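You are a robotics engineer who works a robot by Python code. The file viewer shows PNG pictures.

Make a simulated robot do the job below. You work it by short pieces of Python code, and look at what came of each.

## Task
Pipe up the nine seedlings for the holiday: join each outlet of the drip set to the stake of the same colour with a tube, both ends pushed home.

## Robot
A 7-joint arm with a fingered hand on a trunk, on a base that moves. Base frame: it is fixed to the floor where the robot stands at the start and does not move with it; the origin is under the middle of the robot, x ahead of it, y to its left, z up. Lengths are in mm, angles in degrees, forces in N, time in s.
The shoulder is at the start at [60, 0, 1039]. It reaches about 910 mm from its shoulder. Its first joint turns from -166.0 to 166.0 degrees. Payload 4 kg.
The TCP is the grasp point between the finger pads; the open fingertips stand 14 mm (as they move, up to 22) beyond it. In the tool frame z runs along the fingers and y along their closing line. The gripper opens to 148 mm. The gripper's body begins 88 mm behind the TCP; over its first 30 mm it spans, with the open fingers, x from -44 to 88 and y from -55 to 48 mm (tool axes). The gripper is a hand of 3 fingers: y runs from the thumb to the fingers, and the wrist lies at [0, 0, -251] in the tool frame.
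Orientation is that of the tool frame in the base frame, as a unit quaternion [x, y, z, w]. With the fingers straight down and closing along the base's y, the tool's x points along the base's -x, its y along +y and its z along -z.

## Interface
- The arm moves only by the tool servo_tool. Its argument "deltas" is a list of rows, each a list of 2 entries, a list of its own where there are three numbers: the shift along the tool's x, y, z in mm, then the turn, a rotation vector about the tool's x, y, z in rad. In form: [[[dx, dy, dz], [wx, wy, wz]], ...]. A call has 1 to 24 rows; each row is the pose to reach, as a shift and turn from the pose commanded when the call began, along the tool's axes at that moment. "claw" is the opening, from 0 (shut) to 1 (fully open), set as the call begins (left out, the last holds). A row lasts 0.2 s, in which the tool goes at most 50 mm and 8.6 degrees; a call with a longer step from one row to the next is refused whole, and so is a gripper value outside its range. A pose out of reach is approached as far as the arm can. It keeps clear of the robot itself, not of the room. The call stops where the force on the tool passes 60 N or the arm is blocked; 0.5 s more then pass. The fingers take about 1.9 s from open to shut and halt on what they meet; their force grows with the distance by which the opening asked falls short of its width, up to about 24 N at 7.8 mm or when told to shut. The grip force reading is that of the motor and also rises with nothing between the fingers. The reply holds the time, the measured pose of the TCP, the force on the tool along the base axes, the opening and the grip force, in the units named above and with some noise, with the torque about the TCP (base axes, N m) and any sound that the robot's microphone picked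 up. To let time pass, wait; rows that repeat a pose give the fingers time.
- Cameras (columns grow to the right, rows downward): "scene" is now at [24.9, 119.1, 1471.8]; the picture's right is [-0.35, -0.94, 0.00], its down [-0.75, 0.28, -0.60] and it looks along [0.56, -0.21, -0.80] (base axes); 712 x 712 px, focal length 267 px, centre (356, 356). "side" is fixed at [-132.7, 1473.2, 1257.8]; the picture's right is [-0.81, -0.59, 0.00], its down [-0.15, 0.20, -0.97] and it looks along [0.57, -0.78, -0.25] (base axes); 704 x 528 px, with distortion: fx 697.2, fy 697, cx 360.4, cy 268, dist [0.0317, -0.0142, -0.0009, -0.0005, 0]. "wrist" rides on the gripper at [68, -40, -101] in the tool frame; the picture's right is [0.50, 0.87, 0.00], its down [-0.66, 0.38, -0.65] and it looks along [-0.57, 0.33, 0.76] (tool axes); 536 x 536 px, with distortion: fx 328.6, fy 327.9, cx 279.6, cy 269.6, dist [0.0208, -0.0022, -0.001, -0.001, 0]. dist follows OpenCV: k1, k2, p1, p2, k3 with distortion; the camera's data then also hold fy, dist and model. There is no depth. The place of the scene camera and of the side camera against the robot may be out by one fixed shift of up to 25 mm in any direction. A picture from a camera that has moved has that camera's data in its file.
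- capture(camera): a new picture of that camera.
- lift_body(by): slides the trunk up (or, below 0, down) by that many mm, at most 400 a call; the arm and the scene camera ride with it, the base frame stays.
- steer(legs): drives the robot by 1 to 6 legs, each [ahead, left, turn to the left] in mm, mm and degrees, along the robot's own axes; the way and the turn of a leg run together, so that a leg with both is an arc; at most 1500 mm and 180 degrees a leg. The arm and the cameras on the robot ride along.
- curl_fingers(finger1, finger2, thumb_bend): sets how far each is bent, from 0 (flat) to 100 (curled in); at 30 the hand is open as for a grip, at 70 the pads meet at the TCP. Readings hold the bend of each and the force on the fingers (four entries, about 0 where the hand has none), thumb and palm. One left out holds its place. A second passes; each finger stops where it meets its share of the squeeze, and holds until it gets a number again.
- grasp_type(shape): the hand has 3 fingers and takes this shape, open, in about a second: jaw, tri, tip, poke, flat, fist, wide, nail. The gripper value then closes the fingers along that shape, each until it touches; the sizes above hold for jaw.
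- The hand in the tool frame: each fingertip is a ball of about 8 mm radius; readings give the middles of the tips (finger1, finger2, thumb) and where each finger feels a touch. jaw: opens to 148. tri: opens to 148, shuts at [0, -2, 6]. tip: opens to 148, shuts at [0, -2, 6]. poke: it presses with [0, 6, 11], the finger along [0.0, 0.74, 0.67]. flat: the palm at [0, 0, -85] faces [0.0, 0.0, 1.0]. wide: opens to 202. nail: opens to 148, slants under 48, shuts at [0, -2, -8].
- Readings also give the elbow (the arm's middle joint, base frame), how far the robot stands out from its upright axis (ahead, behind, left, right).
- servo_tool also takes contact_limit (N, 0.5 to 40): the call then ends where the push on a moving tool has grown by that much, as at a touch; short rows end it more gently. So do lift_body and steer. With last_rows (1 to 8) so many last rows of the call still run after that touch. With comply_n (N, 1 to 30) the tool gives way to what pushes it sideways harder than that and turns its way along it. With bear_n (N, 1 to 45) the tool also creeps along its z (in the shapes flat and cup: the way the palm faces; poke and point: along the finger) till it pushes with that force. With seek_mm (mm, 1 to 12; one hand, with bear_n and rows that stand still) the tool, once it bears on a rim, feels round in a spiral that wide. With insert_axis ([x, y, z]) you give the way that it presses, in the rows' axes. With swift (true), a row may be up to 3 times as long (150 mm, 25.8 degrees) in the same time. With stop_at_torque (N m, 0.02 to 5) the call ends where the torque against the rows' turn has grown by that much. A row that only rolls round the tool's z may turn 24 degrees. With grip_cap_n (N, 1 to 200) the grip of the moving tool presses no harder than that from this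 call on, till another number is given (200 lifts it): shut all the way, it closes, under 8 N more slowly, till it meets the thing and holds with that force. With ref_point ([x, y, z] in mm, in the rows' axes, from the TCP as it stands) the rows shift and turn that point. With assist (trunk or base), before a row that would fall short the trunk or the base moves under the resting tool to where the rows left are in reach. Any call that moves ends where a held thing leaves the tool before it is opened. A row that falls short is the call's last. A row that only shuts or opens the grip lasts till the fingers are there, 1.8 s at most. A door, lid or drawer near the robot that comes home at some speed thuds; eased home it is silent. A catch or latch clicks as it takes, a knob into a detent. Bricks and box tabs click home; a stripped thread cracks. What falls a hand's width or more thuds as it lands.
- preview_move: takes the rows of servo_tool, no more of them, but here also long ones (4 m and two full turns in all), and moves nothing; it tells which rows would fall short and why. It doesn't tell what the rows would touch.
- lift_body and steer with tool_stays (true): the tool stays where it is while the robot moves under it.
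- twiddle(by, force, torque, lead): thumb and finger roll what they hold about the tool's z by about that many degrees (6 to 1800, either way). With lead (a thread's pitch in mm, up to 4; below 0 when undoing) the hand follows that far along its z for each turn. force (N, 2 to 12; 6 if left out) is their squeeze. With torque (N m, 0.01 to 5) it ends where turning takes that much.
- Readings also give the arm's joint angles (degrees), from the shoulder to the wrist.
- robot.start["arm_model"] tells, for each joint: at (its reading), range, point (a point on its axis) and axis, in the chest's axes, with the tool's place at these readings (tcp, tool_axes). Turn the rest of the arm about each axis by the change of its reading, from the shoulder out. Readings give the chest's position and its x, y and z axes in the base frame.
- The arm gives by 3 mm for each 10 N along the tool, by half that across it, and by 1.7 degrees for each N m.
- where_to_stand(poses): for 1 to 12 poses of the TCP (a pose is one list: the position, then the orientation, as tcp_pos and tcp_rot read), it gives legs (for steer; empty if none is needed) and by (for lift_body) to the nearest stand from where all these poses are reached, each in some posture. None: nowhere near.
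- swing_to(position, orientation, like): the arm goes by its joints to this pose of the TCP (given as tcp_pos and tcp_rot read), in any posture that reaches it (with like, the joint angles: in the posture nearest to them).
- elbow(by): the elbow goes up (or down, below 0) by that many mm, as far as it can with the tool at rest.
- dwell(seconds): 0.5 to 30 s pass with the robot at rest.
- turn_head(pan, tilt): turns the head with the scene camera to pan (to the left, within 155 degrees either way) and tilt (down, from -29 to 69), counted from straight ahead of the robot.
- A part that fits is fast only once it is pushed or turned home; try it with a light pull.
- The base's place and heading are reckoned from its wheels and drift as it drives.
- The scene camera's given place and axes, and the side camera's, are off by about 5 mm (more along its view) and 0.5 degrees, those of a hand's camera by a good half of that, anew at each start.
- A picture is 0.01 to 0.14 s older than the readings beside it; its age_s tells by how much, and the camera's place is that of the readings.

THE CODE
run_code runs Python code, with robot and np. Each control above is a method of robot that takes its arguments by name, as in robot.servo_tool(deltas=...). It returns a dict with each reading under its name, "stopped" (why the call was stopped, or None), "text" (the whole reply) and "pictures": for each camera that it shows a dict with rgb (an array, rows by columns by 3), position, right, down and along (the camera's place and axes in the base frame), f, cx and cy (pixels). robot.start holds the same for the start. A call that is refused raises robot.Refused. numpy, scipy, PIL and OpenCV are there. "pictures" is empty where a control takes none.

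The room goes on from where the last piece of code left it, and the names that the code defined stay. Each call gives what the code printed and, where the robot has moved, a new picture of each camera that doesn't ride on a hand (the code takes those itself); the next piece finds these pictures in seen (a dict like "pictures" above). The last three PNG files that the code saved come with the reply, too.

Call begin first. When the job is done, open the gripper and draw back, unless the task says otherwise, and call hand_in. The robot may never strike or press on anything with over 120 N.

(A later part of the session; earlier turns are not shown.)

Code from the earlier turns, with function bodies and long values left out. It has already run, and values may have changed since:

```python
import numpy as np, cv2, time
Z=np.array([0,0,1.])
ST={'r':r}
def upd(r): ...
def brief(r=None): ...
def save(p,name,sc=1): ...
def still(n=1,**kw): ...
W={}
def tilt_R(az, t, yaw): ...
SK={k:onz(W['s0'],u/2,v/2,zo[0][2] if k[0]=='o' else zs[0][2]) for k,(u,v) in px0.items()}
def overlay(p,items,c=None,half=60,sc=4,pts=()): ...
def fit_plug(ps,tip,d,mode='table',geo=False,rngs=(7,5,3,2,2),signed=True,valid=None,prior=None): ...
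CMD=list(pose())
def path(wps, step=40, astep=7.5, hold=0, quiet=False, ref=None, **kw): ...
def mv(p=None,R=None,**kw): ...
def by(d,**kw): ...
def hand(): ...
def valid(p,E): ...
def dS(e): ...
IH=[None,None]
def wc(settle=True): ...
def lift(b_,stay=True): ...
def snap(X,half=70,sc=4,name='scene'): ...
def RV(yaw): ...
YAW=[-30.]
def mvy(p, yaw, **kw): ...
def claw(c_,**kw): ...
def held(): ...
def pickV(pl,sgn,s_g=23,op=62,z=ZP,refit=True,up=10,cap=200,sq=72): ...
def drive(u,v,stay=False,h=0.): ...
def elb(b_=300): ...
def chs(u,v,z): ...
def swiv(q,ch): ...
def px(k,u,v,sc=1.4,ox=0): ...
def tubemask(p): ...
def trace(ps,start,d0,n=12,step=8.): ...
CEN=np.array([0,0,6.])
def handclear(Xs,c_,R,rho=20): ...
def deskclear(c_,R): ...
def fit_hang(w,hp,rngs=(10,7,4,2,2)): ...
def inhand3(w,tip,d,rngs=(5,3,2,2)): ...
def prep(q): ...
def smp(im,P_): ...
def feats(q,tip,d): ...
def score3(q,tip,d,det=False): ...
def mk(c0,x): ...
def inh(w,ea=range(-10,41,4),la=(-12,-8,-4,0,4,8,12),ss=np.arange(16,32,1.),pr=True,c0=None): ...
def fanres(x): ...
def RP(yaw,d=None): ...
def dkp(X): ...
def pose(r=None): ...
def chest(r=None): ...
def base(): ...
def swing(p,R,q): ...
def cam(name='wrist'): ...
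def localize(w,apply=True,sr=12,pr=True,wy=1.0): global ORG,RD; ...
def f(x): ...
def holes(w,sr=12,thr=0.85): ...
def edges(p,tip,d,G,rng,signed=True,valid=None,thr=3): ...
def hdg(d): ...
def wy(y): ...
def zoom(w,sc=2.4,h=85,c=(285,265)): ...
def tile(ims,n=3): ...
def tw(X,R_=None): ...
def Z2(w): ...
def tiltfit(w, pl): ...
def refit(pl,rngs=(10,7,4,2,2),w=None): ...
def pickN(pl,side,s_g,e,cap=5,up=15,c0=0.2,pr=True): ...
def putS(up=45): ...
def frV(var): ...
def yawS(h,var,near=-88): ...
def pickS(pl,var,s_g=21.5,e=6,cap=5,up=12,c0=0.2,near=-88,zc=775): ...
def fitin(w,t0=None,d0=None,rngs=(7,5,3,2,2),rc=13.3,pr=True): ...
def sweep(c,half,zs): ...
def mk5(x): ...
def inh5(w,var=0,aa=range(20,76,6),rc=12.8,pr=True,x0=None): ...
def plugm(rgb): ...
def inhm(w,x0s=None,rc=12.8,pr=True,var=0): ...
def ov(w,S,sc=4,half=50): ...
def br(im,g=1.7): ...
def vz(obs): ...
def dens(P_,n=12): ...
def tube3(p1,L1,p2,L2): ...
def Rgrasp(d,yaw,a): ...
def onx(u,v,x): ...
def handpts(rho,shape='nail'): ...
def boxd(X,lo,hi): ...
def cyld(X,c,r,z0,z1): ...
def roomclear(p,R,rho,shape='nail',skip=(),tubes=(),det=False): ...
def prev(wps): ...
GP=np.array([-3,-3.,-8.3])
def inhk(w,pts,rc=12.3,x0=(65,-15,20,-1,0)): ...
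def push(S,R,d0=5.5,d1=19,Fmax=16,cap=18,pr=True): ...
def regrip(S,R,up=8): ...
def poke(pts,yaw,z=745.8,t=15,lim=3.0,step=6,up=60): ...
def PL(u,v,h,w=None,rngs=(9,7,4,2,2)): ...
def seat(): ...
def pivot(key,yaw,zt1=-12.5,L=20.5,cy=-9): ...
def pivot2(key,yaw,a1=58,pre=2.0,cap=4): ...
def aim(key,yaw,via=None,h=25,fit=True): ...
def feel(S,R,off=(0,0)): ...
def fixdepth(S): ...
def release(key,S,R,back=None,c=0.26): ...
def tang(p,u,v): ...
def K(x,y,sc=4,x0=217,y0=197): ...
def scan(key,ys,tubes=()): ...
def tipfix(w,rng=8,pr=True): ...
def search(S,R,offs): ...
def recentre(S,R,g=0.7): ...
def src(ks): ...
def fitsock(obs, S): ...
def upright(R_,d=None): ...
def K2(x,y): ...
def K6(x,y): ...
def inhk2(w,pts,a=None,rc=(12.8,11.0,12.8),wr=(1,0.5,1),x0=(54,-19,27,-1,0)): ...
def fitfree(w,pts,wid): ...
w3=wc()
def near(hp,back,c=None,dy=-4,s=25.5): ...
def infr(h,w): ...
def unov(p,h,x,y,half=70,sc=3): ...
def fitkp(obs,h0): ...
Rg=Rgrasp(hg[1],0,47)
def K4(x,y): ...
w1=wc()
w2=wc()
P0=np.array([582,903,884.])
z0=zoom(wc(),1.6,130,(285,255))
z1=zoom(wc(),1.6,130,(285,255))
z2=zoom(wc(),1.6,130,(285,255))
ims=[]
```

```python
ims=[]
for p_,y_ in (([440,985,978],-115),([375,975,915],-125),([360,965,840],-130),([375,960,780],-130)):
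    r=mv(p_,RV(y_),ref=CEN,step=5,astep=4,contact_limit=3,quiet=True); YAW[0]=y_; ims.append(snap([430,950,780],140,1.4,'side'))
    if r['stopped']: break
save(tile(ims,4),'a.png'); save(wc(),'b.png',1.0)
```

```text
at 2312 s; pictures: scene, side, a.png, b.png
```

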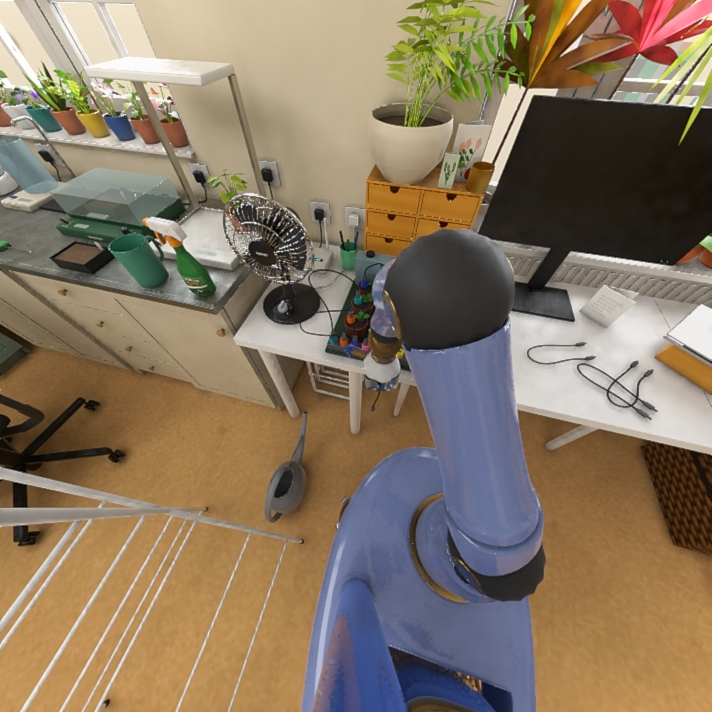

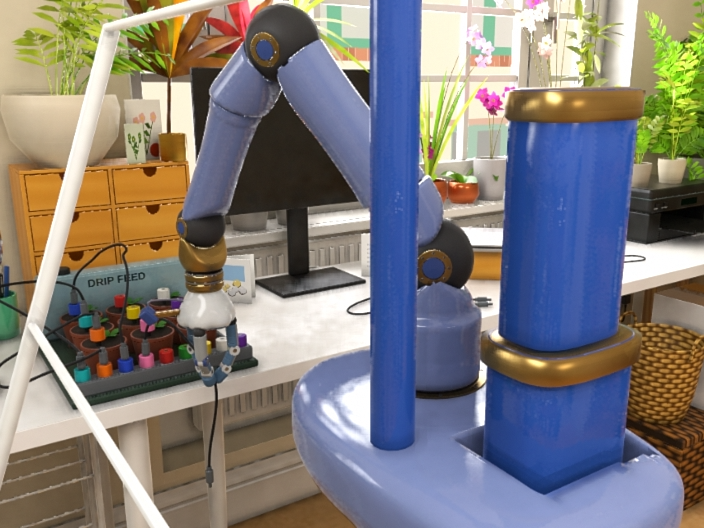

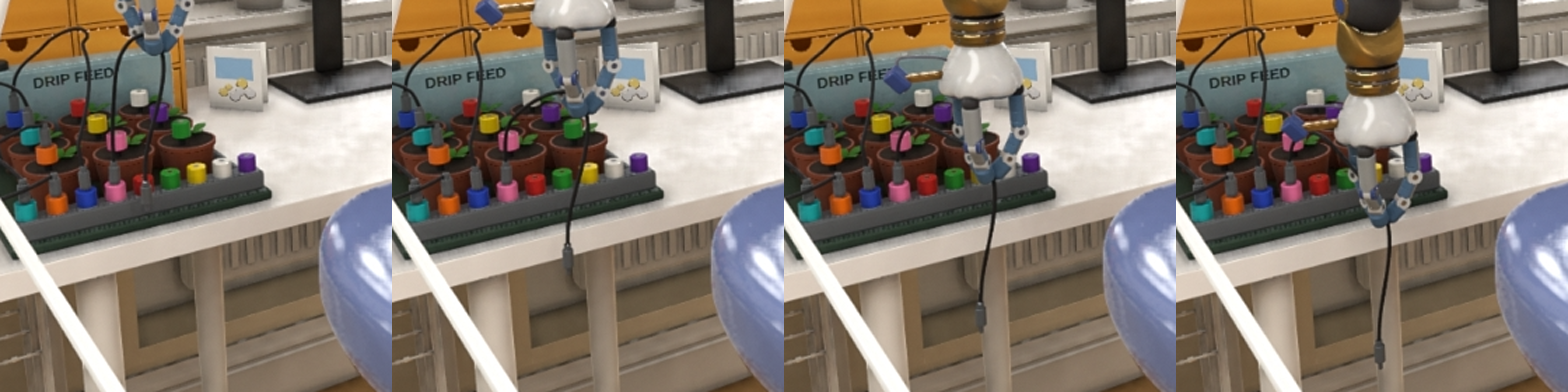

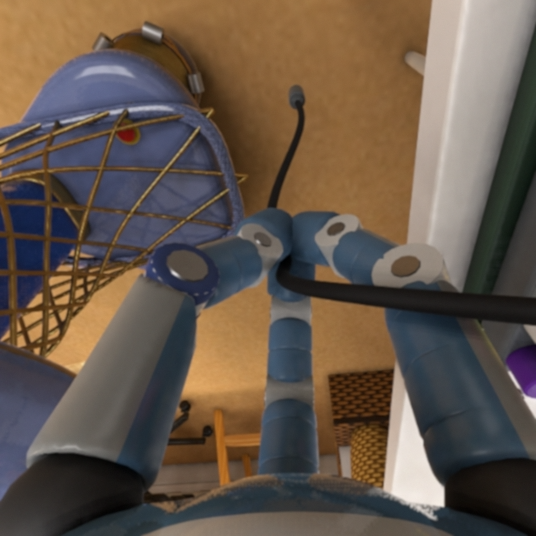

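```python
r=mv([385,960,765],RV(-130),ref=CEN,step=5,contact_limit=3,quiet=True)
claw(0.45,grip_cap_n=200); upd(robot.dwell(seconds=1.5)); a1=snap([430,950,730],140,2,'side')
r=by([-25,0,105],step=5,contact_limit=3,quiet=True); a2=snap([430,950,730],140,2,'side')
save(tile([a1,a2],2),'a.png')
def tolow(p=(380,900,620)):
    global Rg,w1,w2,w3
    upd(robot.grasp_type(shape='nail')); claw(0.6); mvy([330,900,880],5,quiet=True); drive(-140,690,stay=True); lift(-250)
    Rg=Rgrasp(-Z,0,38); YAW[0]=0; p=np.array(p,float)
    r=path([([320,p[1],740],RV(5)),([330,p[1],680],tilt_R(185,30,5)),(p,Rg)],step=25,astep=5); elb(150)
    upd(robot.dwell(seconds=1)); w1=wc(); mv(p+[10,-50,-5],Rg,step=15,quiet=True); w2=wc(); mv(p+[10,30,-5],Rg,step=15,quiet=True); w3=wc()
    save(tile([w1['rgb'],w2['rgb'],w3['rgb']],3),'b.png')
```

```text
at 2324 s; pictures: scene, side, a.png
```

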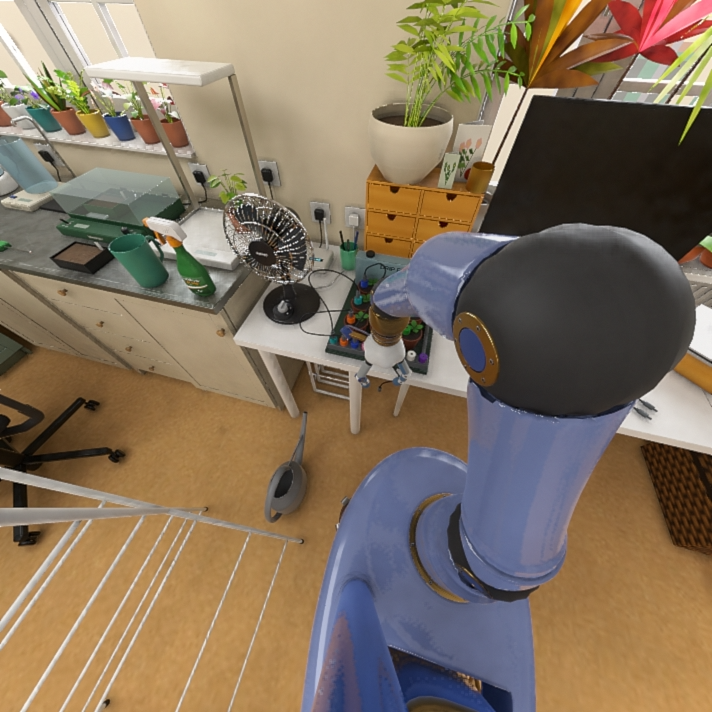

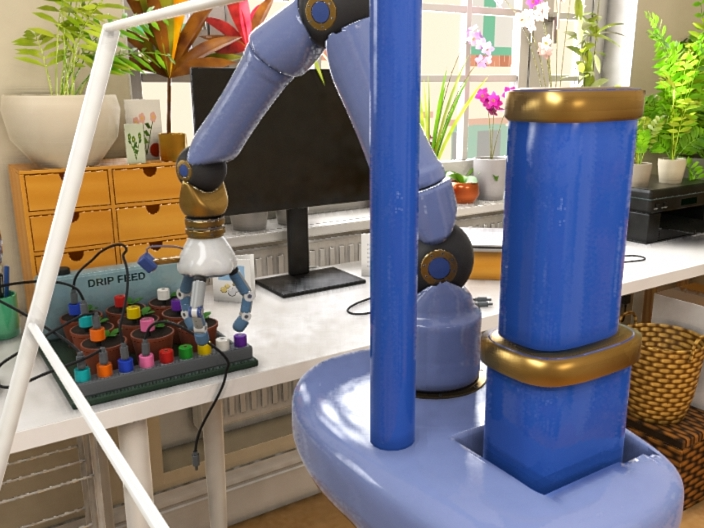

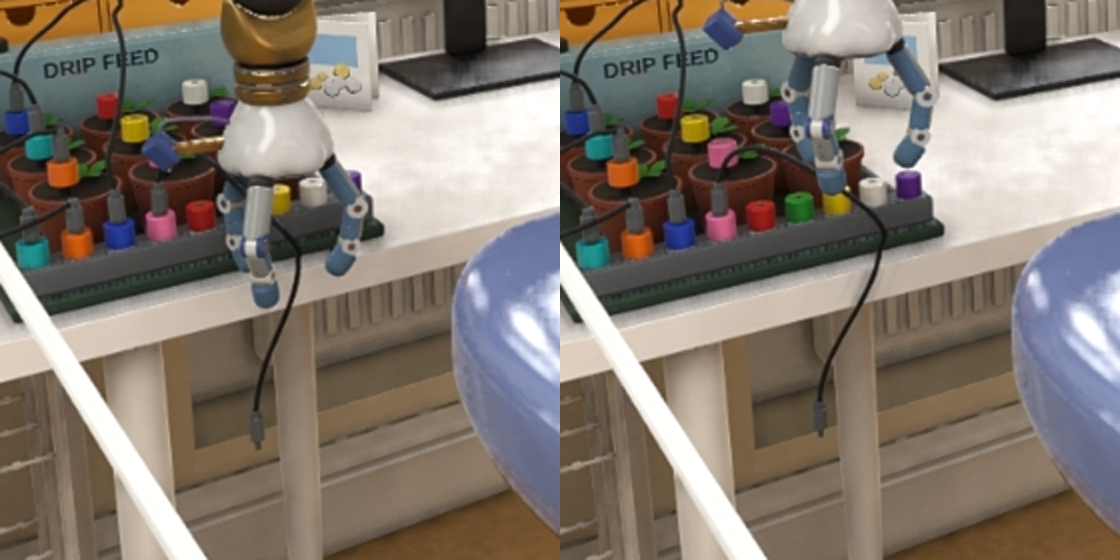

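```python
by([-20,0,30],quiet=True)
def tolow(p=(380,900,620),uf=320):
    global Rg,w1,w2,w3
    upd(robot.grasp_type(shape='nail')); claw(0.6); drive(-140,690,stay=True); mvy([uf,900,890],5,quiet=True);  lift(-250)
    Rg=Rgrasp(-Z,0,38); YAW[0]=0; p=np.array(p,float)
    r=path([([uf,p[1],740],RV(5)),([uf+10,p[1],680],tilt_R(185,30,5)),(p,Rg)],step=25,astep=5); elb(150)
    upd(robot.dwell(seconds=1)); w1=wc(); mv(p+[10,-50,-5],Rg,step=15,quiet=True); w2=wc(); mv(p+[10,30,-5],Rg,step=15,quiet=True); w3=wc()
    save(tile([w1['rgb'],w2['rgb'],w3['rgb']],3),'b.png')
tolow((360,910,620),uf=305)
```

```text
base (array([-138.4 ,  686.36]), 0.10546892608834213) None
t 2340.8 pos [303.65 899.13 888.95] F [-0.69  0.37 -0.1 ] w 88.5 gf 0.0 q [-30, 15, -2, 72, 1, 93, -66] stop None 
t 2344.6 pos [360.78 913.26 619.95] F [ 0.15  0.17 -0.6 ] w 88.5 gf 0.2 q [-62, 27, -22, 132, -123, 30, 73] stop None 
t 2345.0 pos [360.94 913.11 620.25] F [ 0.19  0.07 -1.2 ] w 88.5 gf 0.0 q [-62, 27, -22, 132, -123, 30, 73] stop None
at 2350 s; pictures: scene, side, b.png
```

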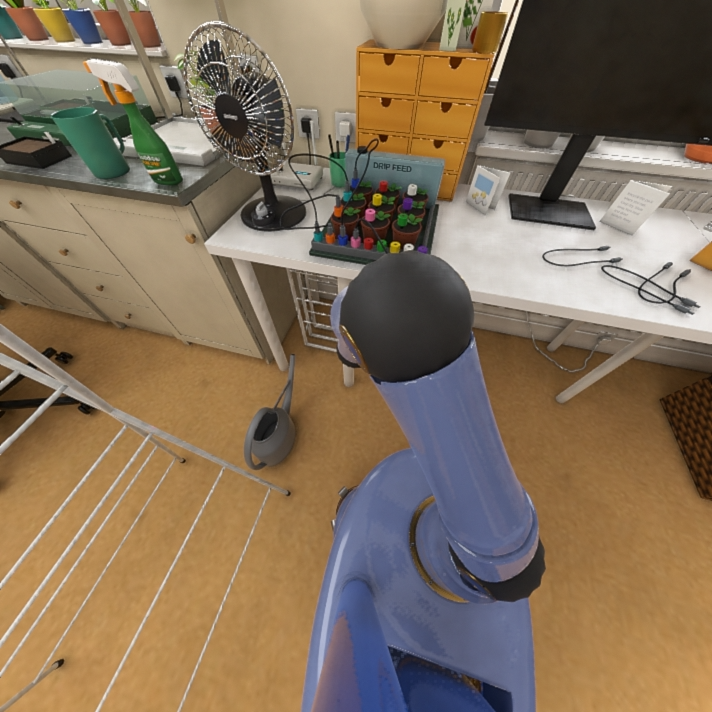

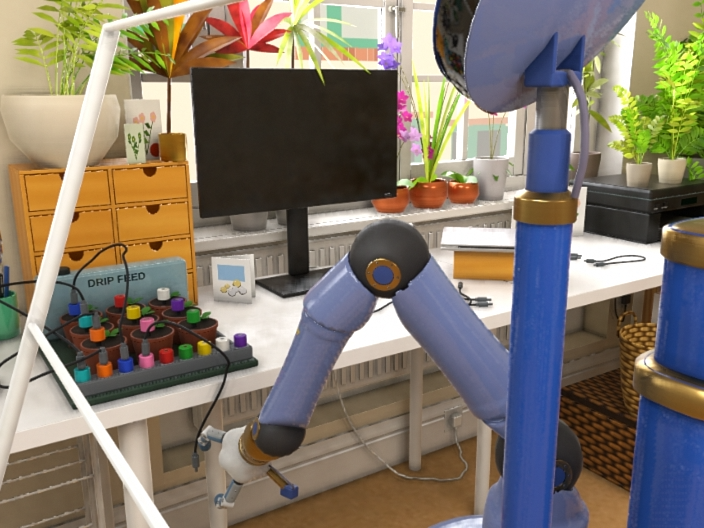

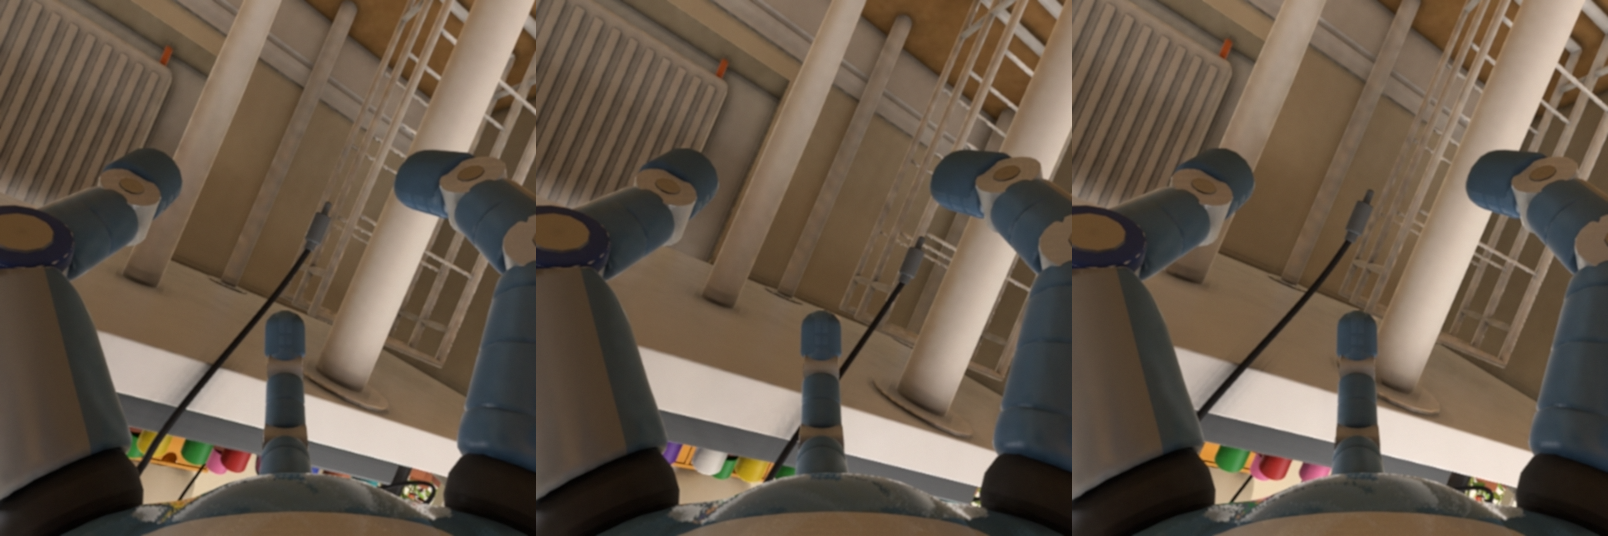

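```python
kp=[(w1,[(0.5,(328,204)),(38.6,(310,249))]),(w2,[(0.5,(921-536,239)),(38.6,(904-536,283))]),(w3,[(0.5,(1370-1072,192)),(38.6,(1351-1072,240))])]
hk=fitkp(kp,(np.array([490,970,560.]),-Z)); print(hk)
hp=fit_plug([w1,w2,w3],hk[0],hk[1],mode='free',valid=valid,signed=False,rngs=(4,3,2,2)); print(hp)
print(tube3(w3,[(260,268),(230,302),(190,343),(160,378),(135,408)],w2,[(368,283),(345,315),(305,372),(262,437),(240,470)]))
Rg=Rgrasp(hp[1],0,48)
near(hp,75,0.3); upd(robot.dwell(seconds=0.5)); w4=wc(); near(hp,38); upd(robot.dwell(seconds=1)); w5=wc()
mv(CMD[0]+[0,-14,0],step=8,quiet=True); w6=wc()
h2=fit_plug([w4,w5,w6],hp[0],hp[1],mode='free',valid=valid,signed=False,rngs=(8,6,3,2,2)); print(h2)
save(br(tile([overlay(w_,[h2[:2]],half=70,sc=3) for w_ in (w4,w5,w6)],3),1.3),'a.png'); brief()
```

```text
kp res [-0.1  0.4 -0.1  0.5 -0.  -1.1  0.6 -0.7  0.3  0.2 -0.6  0.5 -0. ]
(array([472.47, 965.63, 564.14]), array([ 0.12,  0.02, -0.99]))
(array([470.46, 964.74, 563.66]), array([ 0.01, -0.01, -1.  ]), array([10.8 , 32.3 , 38.6 ,  2.75,  6.4 ,  4.2 ]), (0.23, [75, 67, 80]))
[[472.21 962.07 625.42   0.4 ]
 [464.44 950.16 654.19   0.2 ]
 [450.25 934.07 684.14   0.8 ]
 [443.66 925.14 706.98   0.6 ]
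 [439.23 918.62 724.99   0.6 ]]
t 2355.9 pos [432.92 972.11 625.15] F [-2.58 -0.27 -1.3 ] w 42.3 gf 0.0 q [-55, 34, -20, 107, -69, 18, 15] stop stopped in row 3: the force on the tool changed by as much as was asked; the commanded pose now lies on the row's line, as far along as the tool got 
(array([472.71, 964.93, 561.24]), array([ 0.  , -0.01, -1.  ]), array([10.8 , 32.3 , 38.6 ,  2.75,  6.4 ,  4.2 ]), (0.23, [102, 107, 102]))
t 2358.8 pos [431.45 957.43 626.15] F [-1.06 -0.31  0.  ] w 43.1 gf 0.0 q [-56, 33, -22, 110, -72, 16, 17] stop None
at 2359 s; pictures: scene, side, a.png
```

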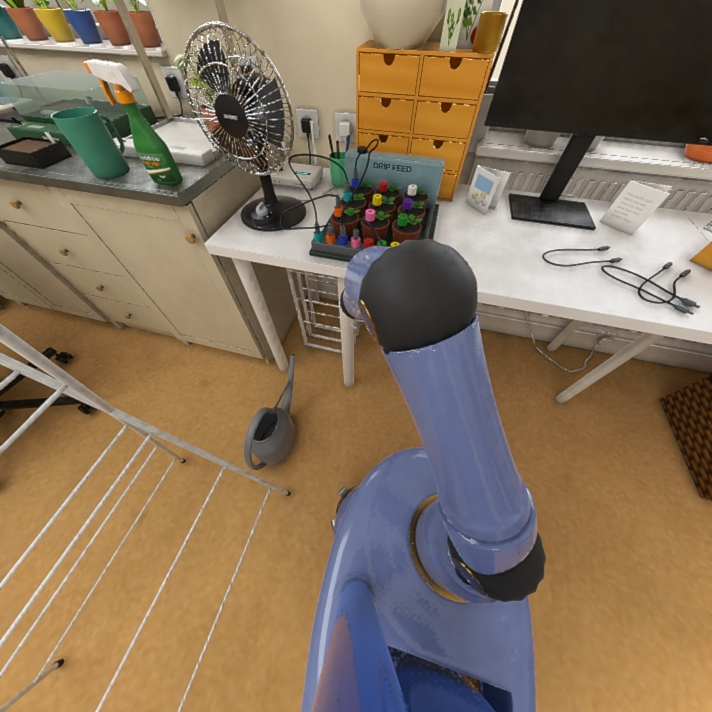

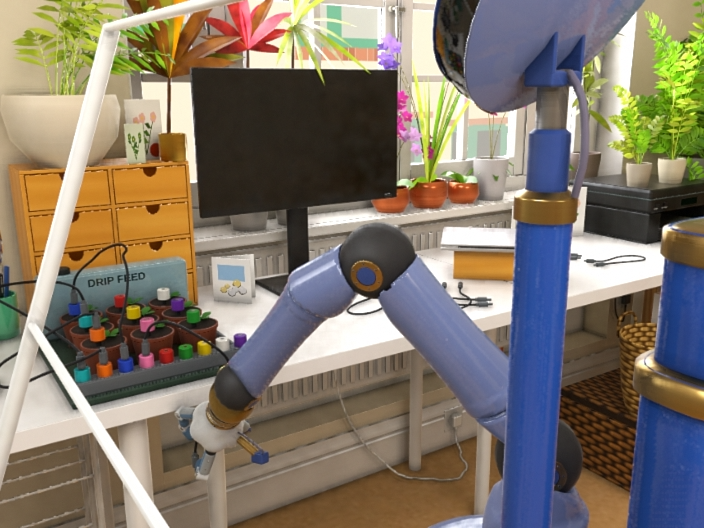

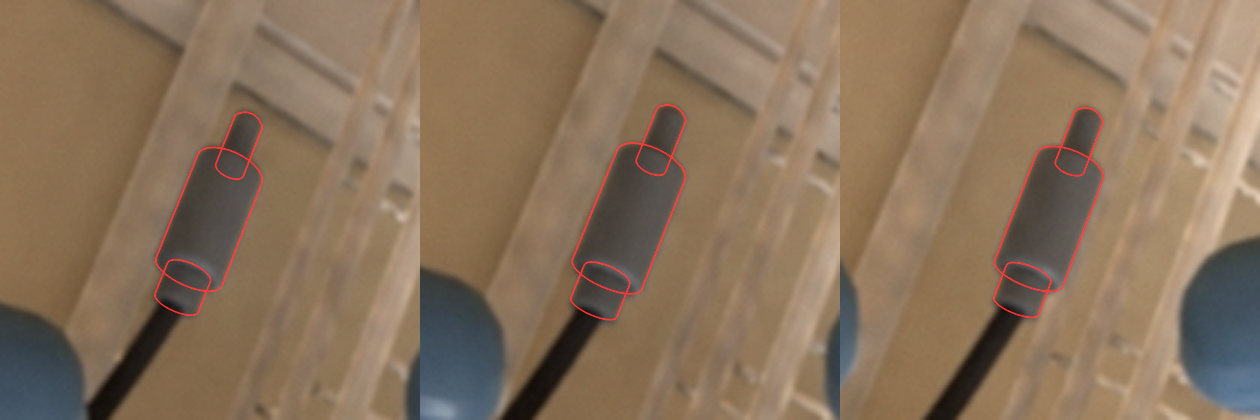

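```python
def near2(hp,back,c=None,dy=-4,s=25):
    g=hp[0]-s*hp[1]; kw={} if c is None else dict(claw=c); a=Rg[:,2]*[1,1,0.25]; a/=np.linalg.norm(a)
    return mv(g-back*a,Rg,ref=GP+[0,dy,0],step=10,astep=4,contact_limit=3,quiet=True,**kw)
by([-8,0,-10],quiet=True); near2(h2,45); upd(robot.dwell(seconds=0.5)); w4=wc(); near2(h2,18); upd(robot.dwell(seconds=1)); w5=wc()
h3=fit_plug([w4,w5],h2[0],h2[1],mode='free',valid=valid,signed=False,rngs=(8,6,3,2,2)); print(h3)
h4=fit_plug([w5],h3[0],h3[1],mode='free',valid=valid,signed=False,rngs=(4,3,2,2)); print(h4)
def bias(h,w,k=3.0):
    v=h[0]-20*h[1]-w['position']; return (h[0]-k*v/np.linalg.norm(v),h[1])
hg=bias(h4,w5)
near2(hg,0,0.22,dy=-0.5); upd(robot.dwell(seconds=1)); wz=wc()
hz=fit_plug([wz],h4[0],h4[1],mode='free',valid=valid,signed=False,rngs=(8,5,3,2,2)); print(hz,infr(hz,wz))
save(br(tile([overlay(w5,[h4[:2]],half=68,sc=3),zoom(wz,2.4,85,(285,255)),overlay(wz,[hz[:2]],half=68,sc=3)],3),1.3),'a.png')
```

```text
(array([473.29, 964.25, 562.91]), array([-0.  , -0.01, -1.  ]), array([10.8 , 32.3 , 38.6 ,  2.75,  6.4 ,  4.2 ]), (0.22, [116, 140]))
(array([472.99, 964.19, 563.06]), array([-0.01, -0.01, -1.  ]), array([10.8 , 32.3 , 38.6 ,  2.75,  6.4 ,  4.2 ]), (0.2, [142]))
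(array([470.61, 964.05, 563.68]), array([ 0.02, -0.  , -1.  ]), array([10.8 , 32.3 , 38.6 ,  2.75,  6.4 ,  4.2 ]), (0.24, [156])) (array([13.13, -2.9 , 11.21]), array([ 0.66, -0.  ,  0.75]))
at 2368 s; pictures: scene, side, a.png
```

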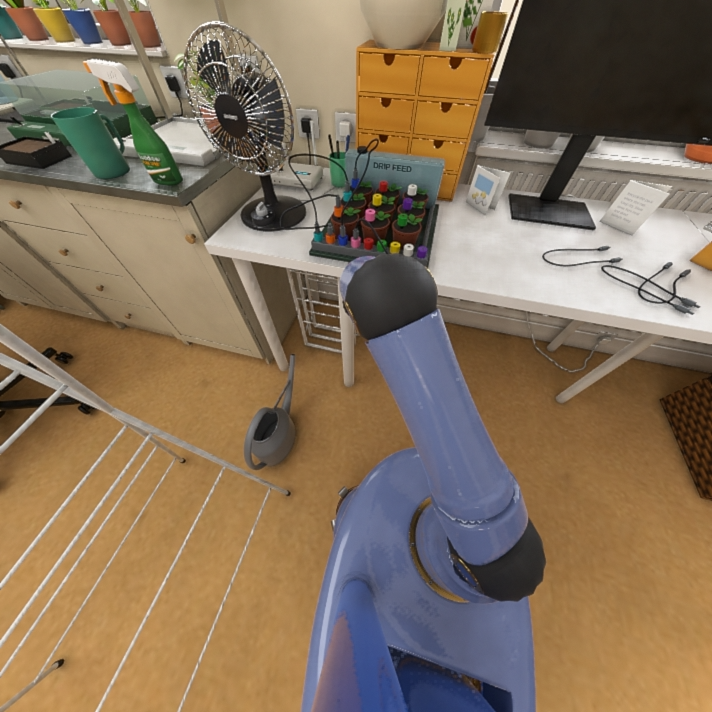

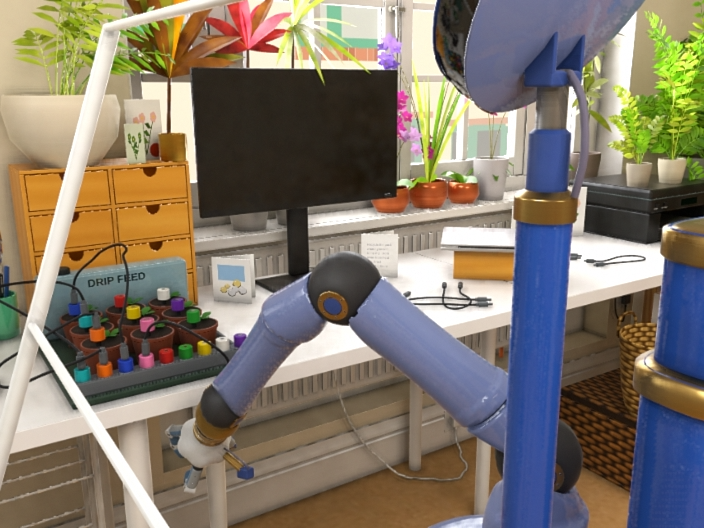

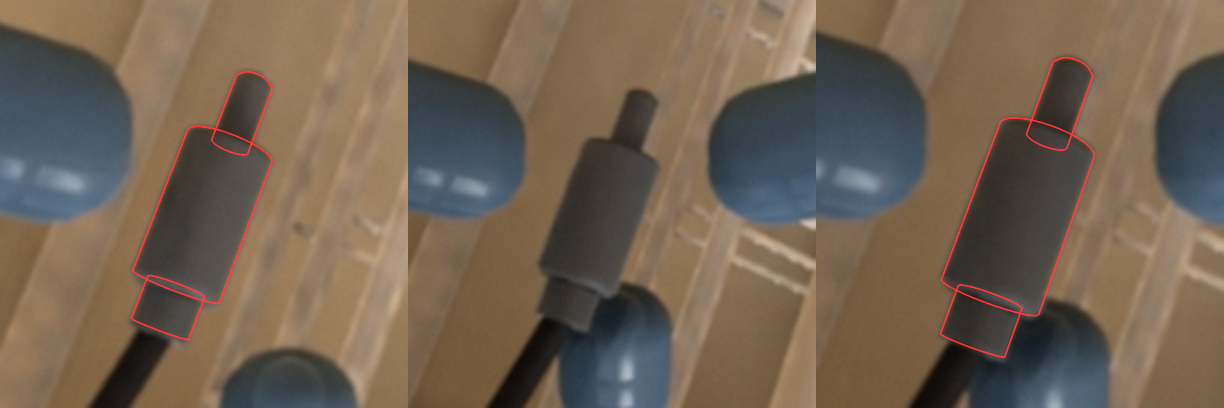

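```python
by([-1.2,0,0],quiet=True)
still(8,claw=0,grip_cap_n=4); hand(); z1=zoom(wc(),2.4,85,(285,255))
if held(): still(5,claw=0,grip_cap_n=9); hand()
w=wc(); z2=zoom(w,2.4,85,(285,255))
def fromlow():
    r=path([(np.r_[375,CMD[0][1],CMD[0][2]+5],Rg),([345,CMD[0][1],680],tilt_R(180,30,0)),([350,970,800],tilt_R(180,25,0))],step=15,astep=4,quiet=True); hand()
    mv([370,975,880],tilt_R(180,15,10),step=15,astep=4,quiet=True); YAW[0]=10
    elb(150); lift(250); drive(30,765,stay=True); hand(); elb(100)
    w=wc(); localize(w,sr=16); w=wc(); localize(w); return w
if held() and min(ST['r']['finger forces'][:2])>2.5: w=fromlow()
save(br(tile([z1,z2],2),1.3),'a.png'); save(br(zoom(w,6,68,(285,255)),1.5),'b.png')
```

```text
tips [[9.2, 6.2, -9.3], [-11.0, 6.2, -7.8], [-0.2, -12.4, -9.7]] ff [1.6, 1.3, 0.0, 0.1, 2.3, 0.0] gf 3.0 touch [[5.2, 3.8, -3.0], [-8.7, 3.5, -9.6], [-0.8, -8.0, -9.3]] F [0.33 0.24 0.1 ]
  tips [[10.2, 5.0, -8.6], [-10.0, 5.0, -9.0], [-0.2, -12.9, -8.7]] ff [6.1, 5.6, 0.0, 0.0, 7.4, 0.0] gf 8.8 touch [[4.3, 2.7, -5.2], [-8.0, 2.4, -7.5], [-2.1, -7.8, -7.2]] F [-0.8   0.11  0.5 ]
  tips [[9.0, 4.1, -9.0], [-10.0, 5.0, -9.0], [-0.2, -12.9, -8.7]] ff [6.0, 6.6, 0.0, 0.0, 7.4, 0.1] gf 9.2 touch [[3.7, 2.9, -4.9], [-8.3, 2.4, -6.3], [-1.0, -8.1, -7.8]] F [-0.54  1.08  0.5 ]
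t 2380.6 pos [368.01 975.66 881.25] F [0.24 0.74 0.6 ] w 9.6 gf 6.6 q [-33, 23, 6, 64, -12, 82, -61] stop None 
t 2384.8 pos [369.11 975.88 880.65] F [ 0.41  0.06 -0.8 ] w 9.5 gf 6.4 q [-34, 31, 3, 96, -16, 42, -52] stop None 
base (array([ 31.23, 765.83]), -0.29453107391165645) None
  tips [[10.5, 5.0, -9.1], [-10.0, 5.0, -9.0], [-0.2, -11.9, -9.5]] ff [2.6, 6.2, 0.0, 0.1, 5.5, 0.0] gf 6.3 touch [[4.0, 2.7, -5.2], [-7.6, 2.4, -7.3], [-2.9, -7.9, -9.2]] F [-0.15 -0.71 -0.2 ]
t 2390.2 pos [372.87 974.26 880.95] F [-1.04 -0.63 -0.4 ] w 9.5 gf 6.2 q [-41, 6, 3, 135, -22, 31, -38] stop None 
loc n 3 shift [ 4.59 -1.61  0.43 -0.11] res 0.13
loc n 3 shift [-0.11 -0.1   0.1  -0.06] res 0.06
at 2391 s; pictures: scene, side, a.png, b.png
```

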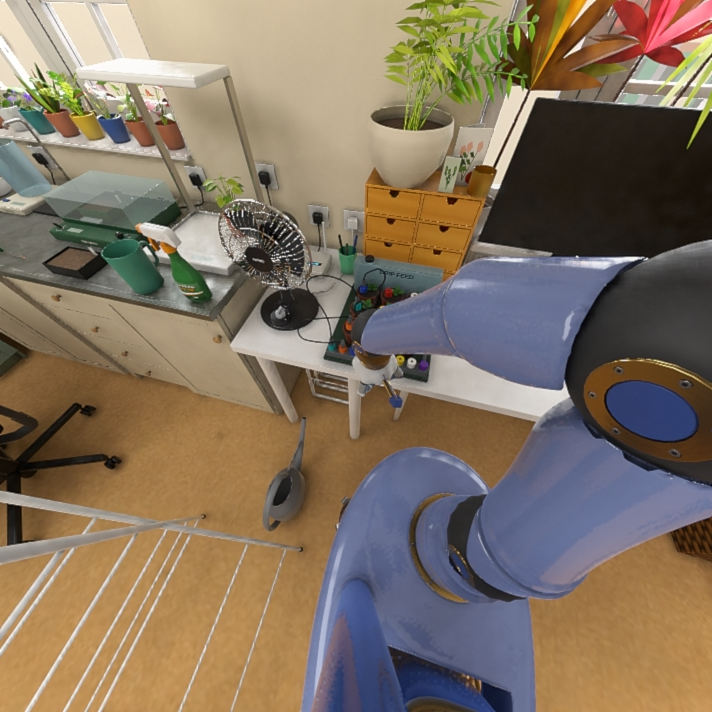

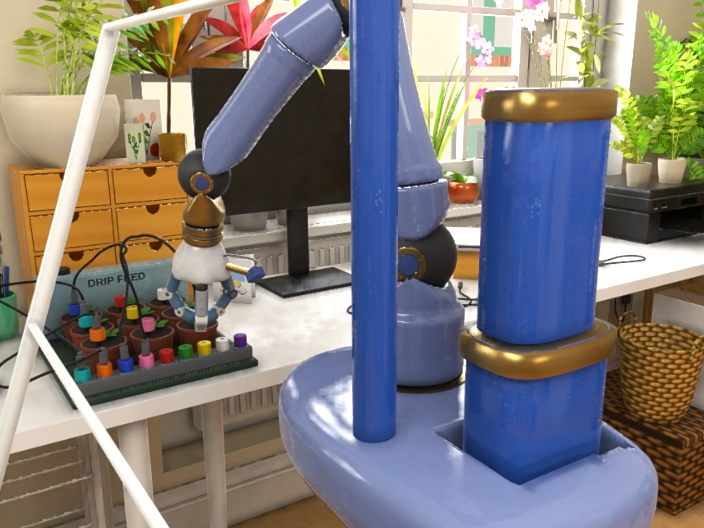

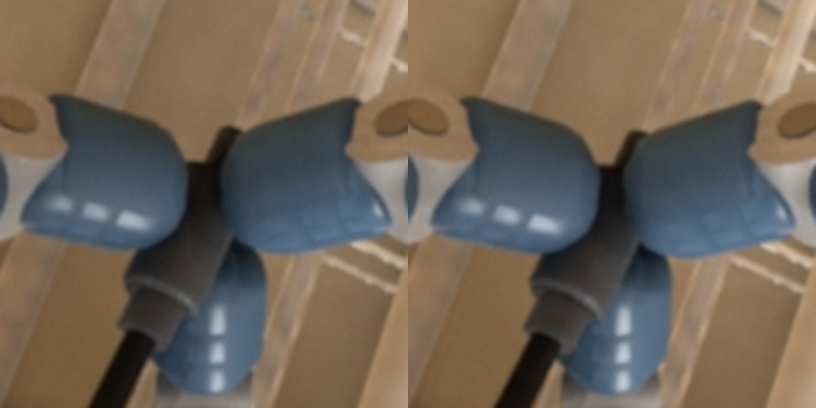

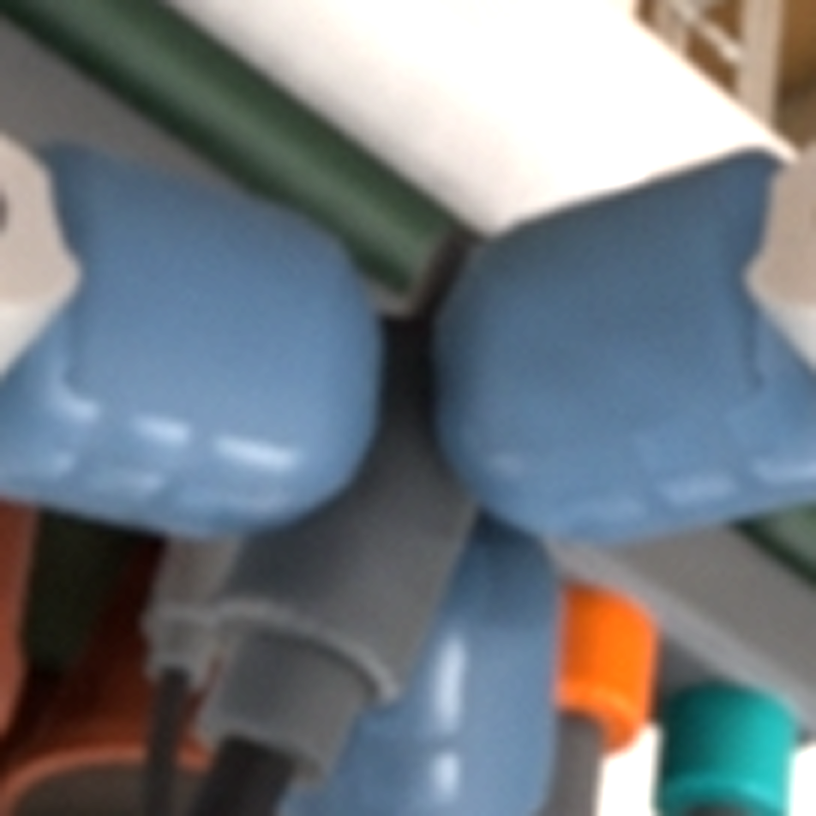

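```python
still(3,claw=0,grip_cap_n=11); hand()
im=inhk2(w,[(0.5,K6(462,262)),(32.3,K6(303,662)),(38.6,K6(259,757))],rc=(11.5,11.5,11.5),wr=(1,1,1),x0=(65,20,19,-1,0))
TB=dens([[499,1064,823],[503,1062,860],[540,1065,915],[600,1080,950],[660,1100,975],[715,1095,930],[730,1092,867]],4)
save(br(im,1.3),'a.png'); scan('s_pink',range(-180,91,15),tubes=[TB])
```

```text
tips [[9.1, 5.0, -9.2], [-10.0, 5.0, -9.0], [-0.2, -11.9, -9.5]] ff [3.0, 7.2, 0.0, 0.0, 5.6, 0.0] gf 7.3 touch [[4.2, 3.0, -5.6], [-7.9, 2.5, -6.3], [-1.7, -8.2, -9.3]] F [-0.15 -0.17  0.2 ]
inhand tip [5.83 0.16 8.94] d [0.39 0.14 0.91] x [65.36 19.88 18.16 -1.83  2.24] res [ 0.5  0.1 -0.4  0.3  0.6 -0.   0.8 -0.6 -2.1  0. ] s [14.5 21.8 20.8] r [12.3 10.9  9.4] dist 132.6
[(-180, 22.6, 'pots_pink', 4, 15.3), (-165, 12.2, 's_yellow', 8, 7.2), (-150, 7.1, 's_yellow', 8, 0.1), (-135, 5.5, 'tube0', 34, -0.7), (-120, 1.5, 'tube0', 54, 1.5), (-105, -5.1, 'tube0', 51, -5.1), (-90, -12.0, 'tube0', 51, -12.0), (-75, -11.2, 'tube0', 44, -11.2), (-60, -13.4, 'tube0', 44, -13.4), (-45, -11.3, 'tube0', 45, -11.3), (-30, -10.4, 'tube0', 11, -10.0), (-15, -5.6, 'tube0', 46, -7.6), (0, 5.1, 'plugo_pink', 7, -3.7), (15, 4.0, 'plugo_pink', 6, -7.2), (30, 10.5, 'plugo_pink', 6, 4.6), (45, 13.5, 'tube0', 22, 6.4), (60, 10.5, 'tube0', 21, 0.3), (75, 10.4, 'tube0', 21, 2.2), (90, 15.8, 'tube0', 21, 9.4)]
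at 2392 s; pictures: scene, side, a.png
```

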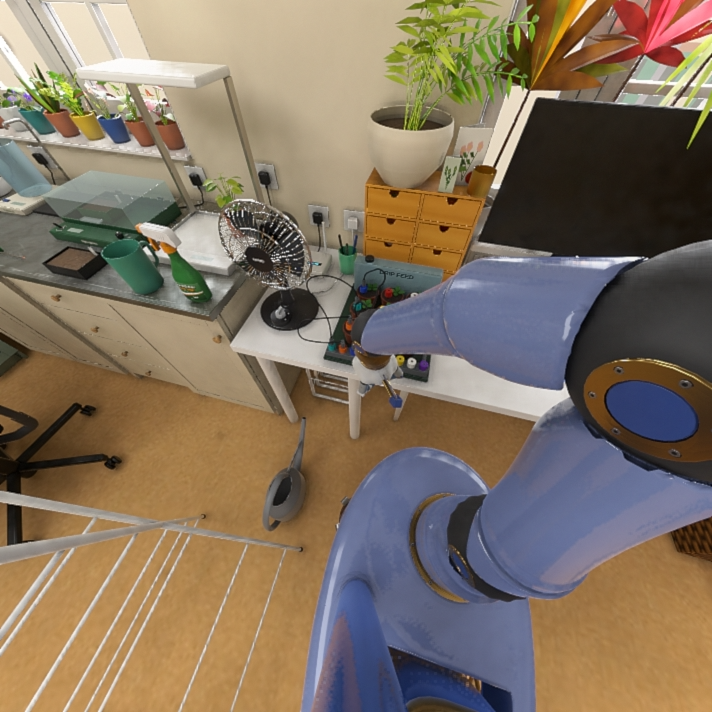

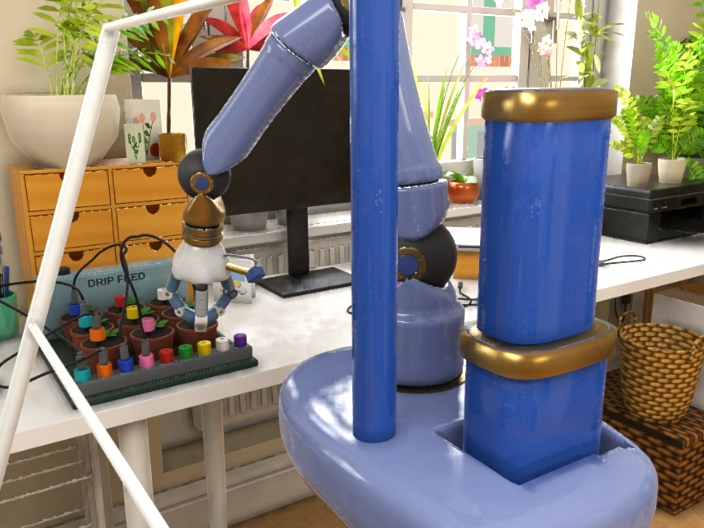

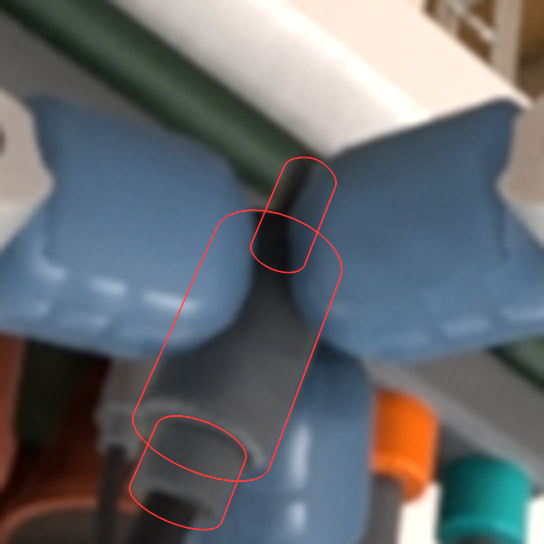

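```python
S=SK['s_pink']; R=RP(84); YAW[0]=84
r=path([([440,960,890],tilt_R(200,15,35)),([520,960,885],tilt_R(230,20,65)),(S+[0,-10,30],R)],ref=IH[0],step=15,astep=4); hand()
w=wc(); localize(w)
if held():
    mv(S+[0,0,14],R,ref=IH[0],step=8,quiet=True); w=wc(); localize(w); hand()
save(w,'a.png',1.3); save(tile([br(zoom(w,6,68,(285,255)),1.5),snap([560,1030,880],120,3,'side')],2),'b.png')
```

```text
t 2396.3 pos [554.53 998.46 879.22] F [-0.3  -0.33 -0.3 ] w 8.2 gf 7.6 q [4, 30, 28, 106, 8, 30, -162] stop None 
  tips [[9.1, 5.0, -9.2], [-10.7, 6.2, -8.1], [0.7, -10.8, -8.8]] ff [6.1, 6.0, 0.0, 0.1, 6.1, 0.0] gf 7.6 touch [[2.4, 4.5, -4.0], [-7.0, 3.5, -6.1], [-1.3, -6.2, -8.2]] F [-0.3  -0.33 -0.3 ]
loc n 4 shift [-1.68 -0.47 -0.62 -0.11] res 0.5
loc n 3 shift [-0.02 -0.22  0.    0.03] res 0.43
  tips [[9.1, 5.0, -9.2], [-10.7, 6.2, -8.1], [0.7, -10.8, -8.8]] ff [6.0, 6.1, 0.0, 0.0, 6.1, 0.0] gf 7.4 touch [[3.3, 3.9, -3.8], [-8.4, 4.1, -6.0], [-2.0, -7.7, -8.2]] F [-0.07 -0.89  0.1 ]
at 2398 s; pictures: scene, side, a.png, b.png
```

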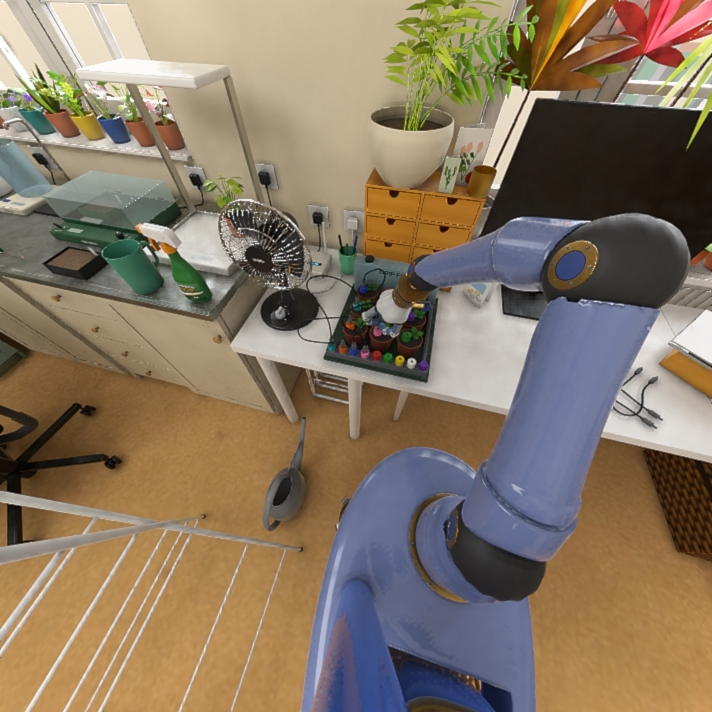

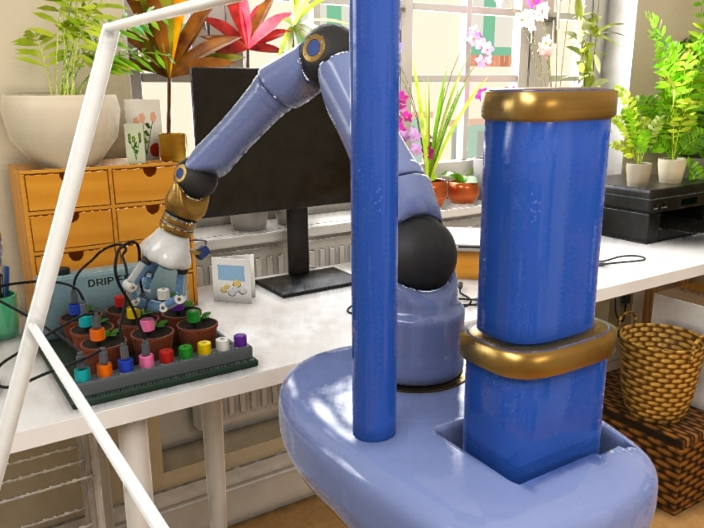

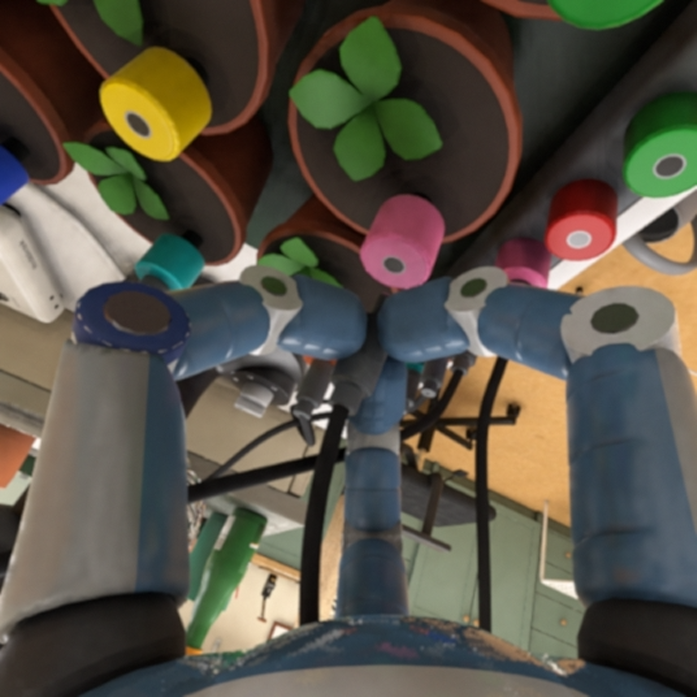

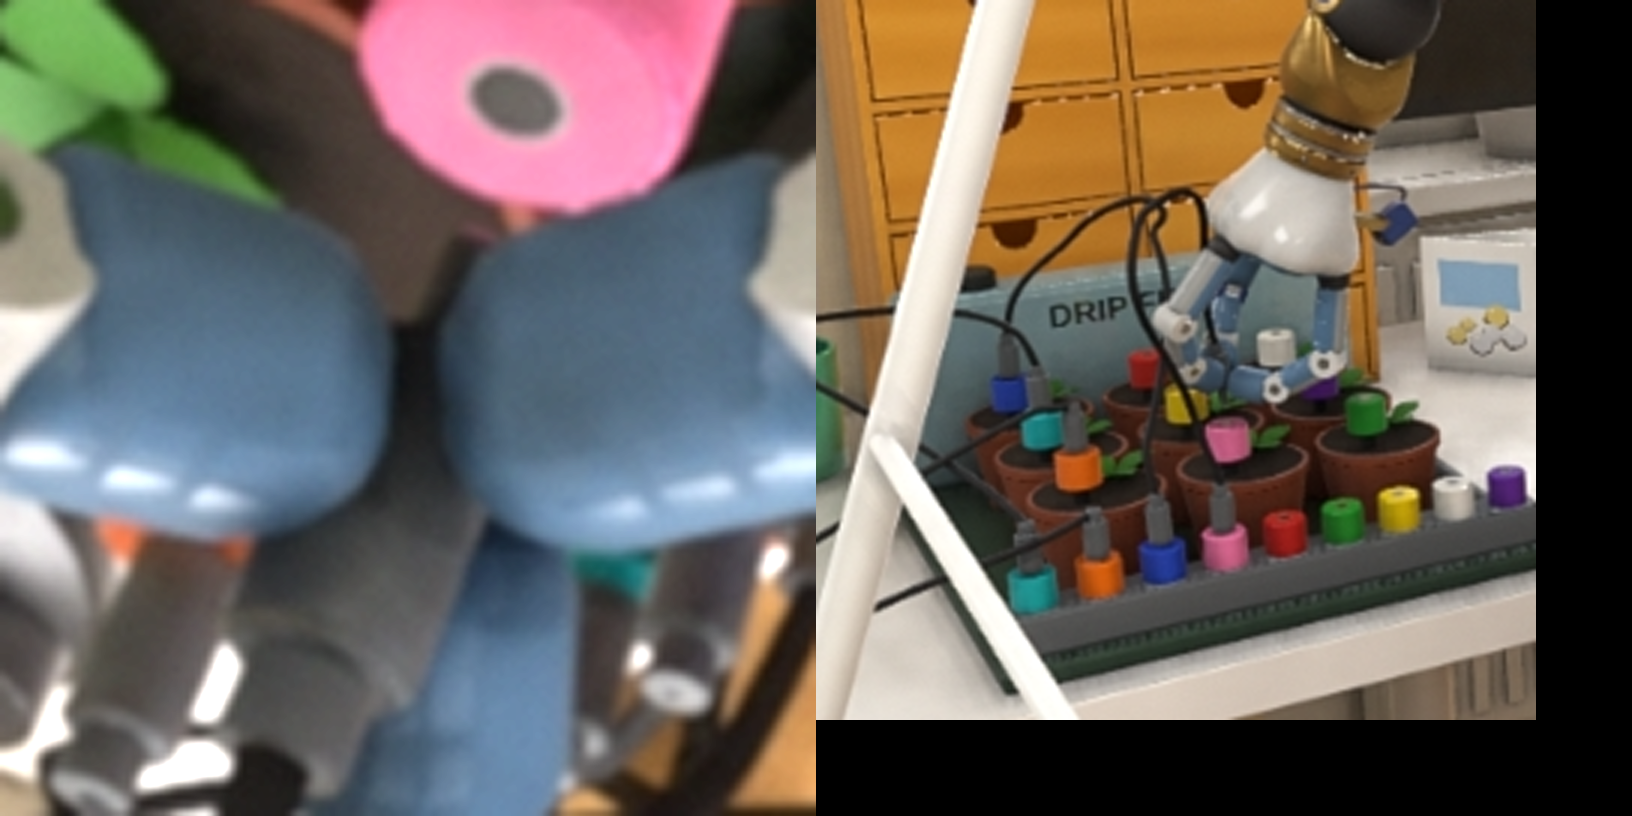

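```python
im=inhk2(w,[(0.5,K6(476,268)),(32.3,K6(318,670)),(38.6,K6(273,767))],rc=(11.2,11.2,11.2),wr=(1,1,1),x0=(65,20,18,-1,0))
R=RP(84)
mv(S+[0,0,3],R,ref=IH[0],step=3,quiet=True); W['i']=w=wc(); i1=br(ov(w,S),1.3)
e,i2=feel(S,R); ims=[i1,i2]
if e[2]>-1.8:
    ok,i3=search(S,R,[(-0.8,-0.5),(0,1.3),(0,-1.8),(1.2,0)]); ims+=i3
save(tile(ims,4),'a.png')
```

```text
inhand tip [5.77 1.29 9.2 ] d [0.41 0.14 0.9 ] x [64.24 18.2  18.5  -0.58  2.4 ] res [ 0.5  0.  -0.5  0.4  0.7 -0.2  1.  -0.1 -1.3  0. ] s [14.7 21.7 19.9] r [12.2 11.1  9.9] dist 133.2
t 2402.2 pos [ 557.73 1006.59  847.53] F [-0.61 -0.89  0.1 ] w 6.9 gf 10.7 q [7, 36, 33, 106, 1, 25, -157] stop stopped in row 8: the force on the tool changed by as much as was asked; the commanded pose now lies on the row's line, as far along as the tool got 
tip [-0.2  -0.38 -2.02] F [-0.61 -0.89  0.1 ]
at 2403 s; pictures: scene, side, a.png
```

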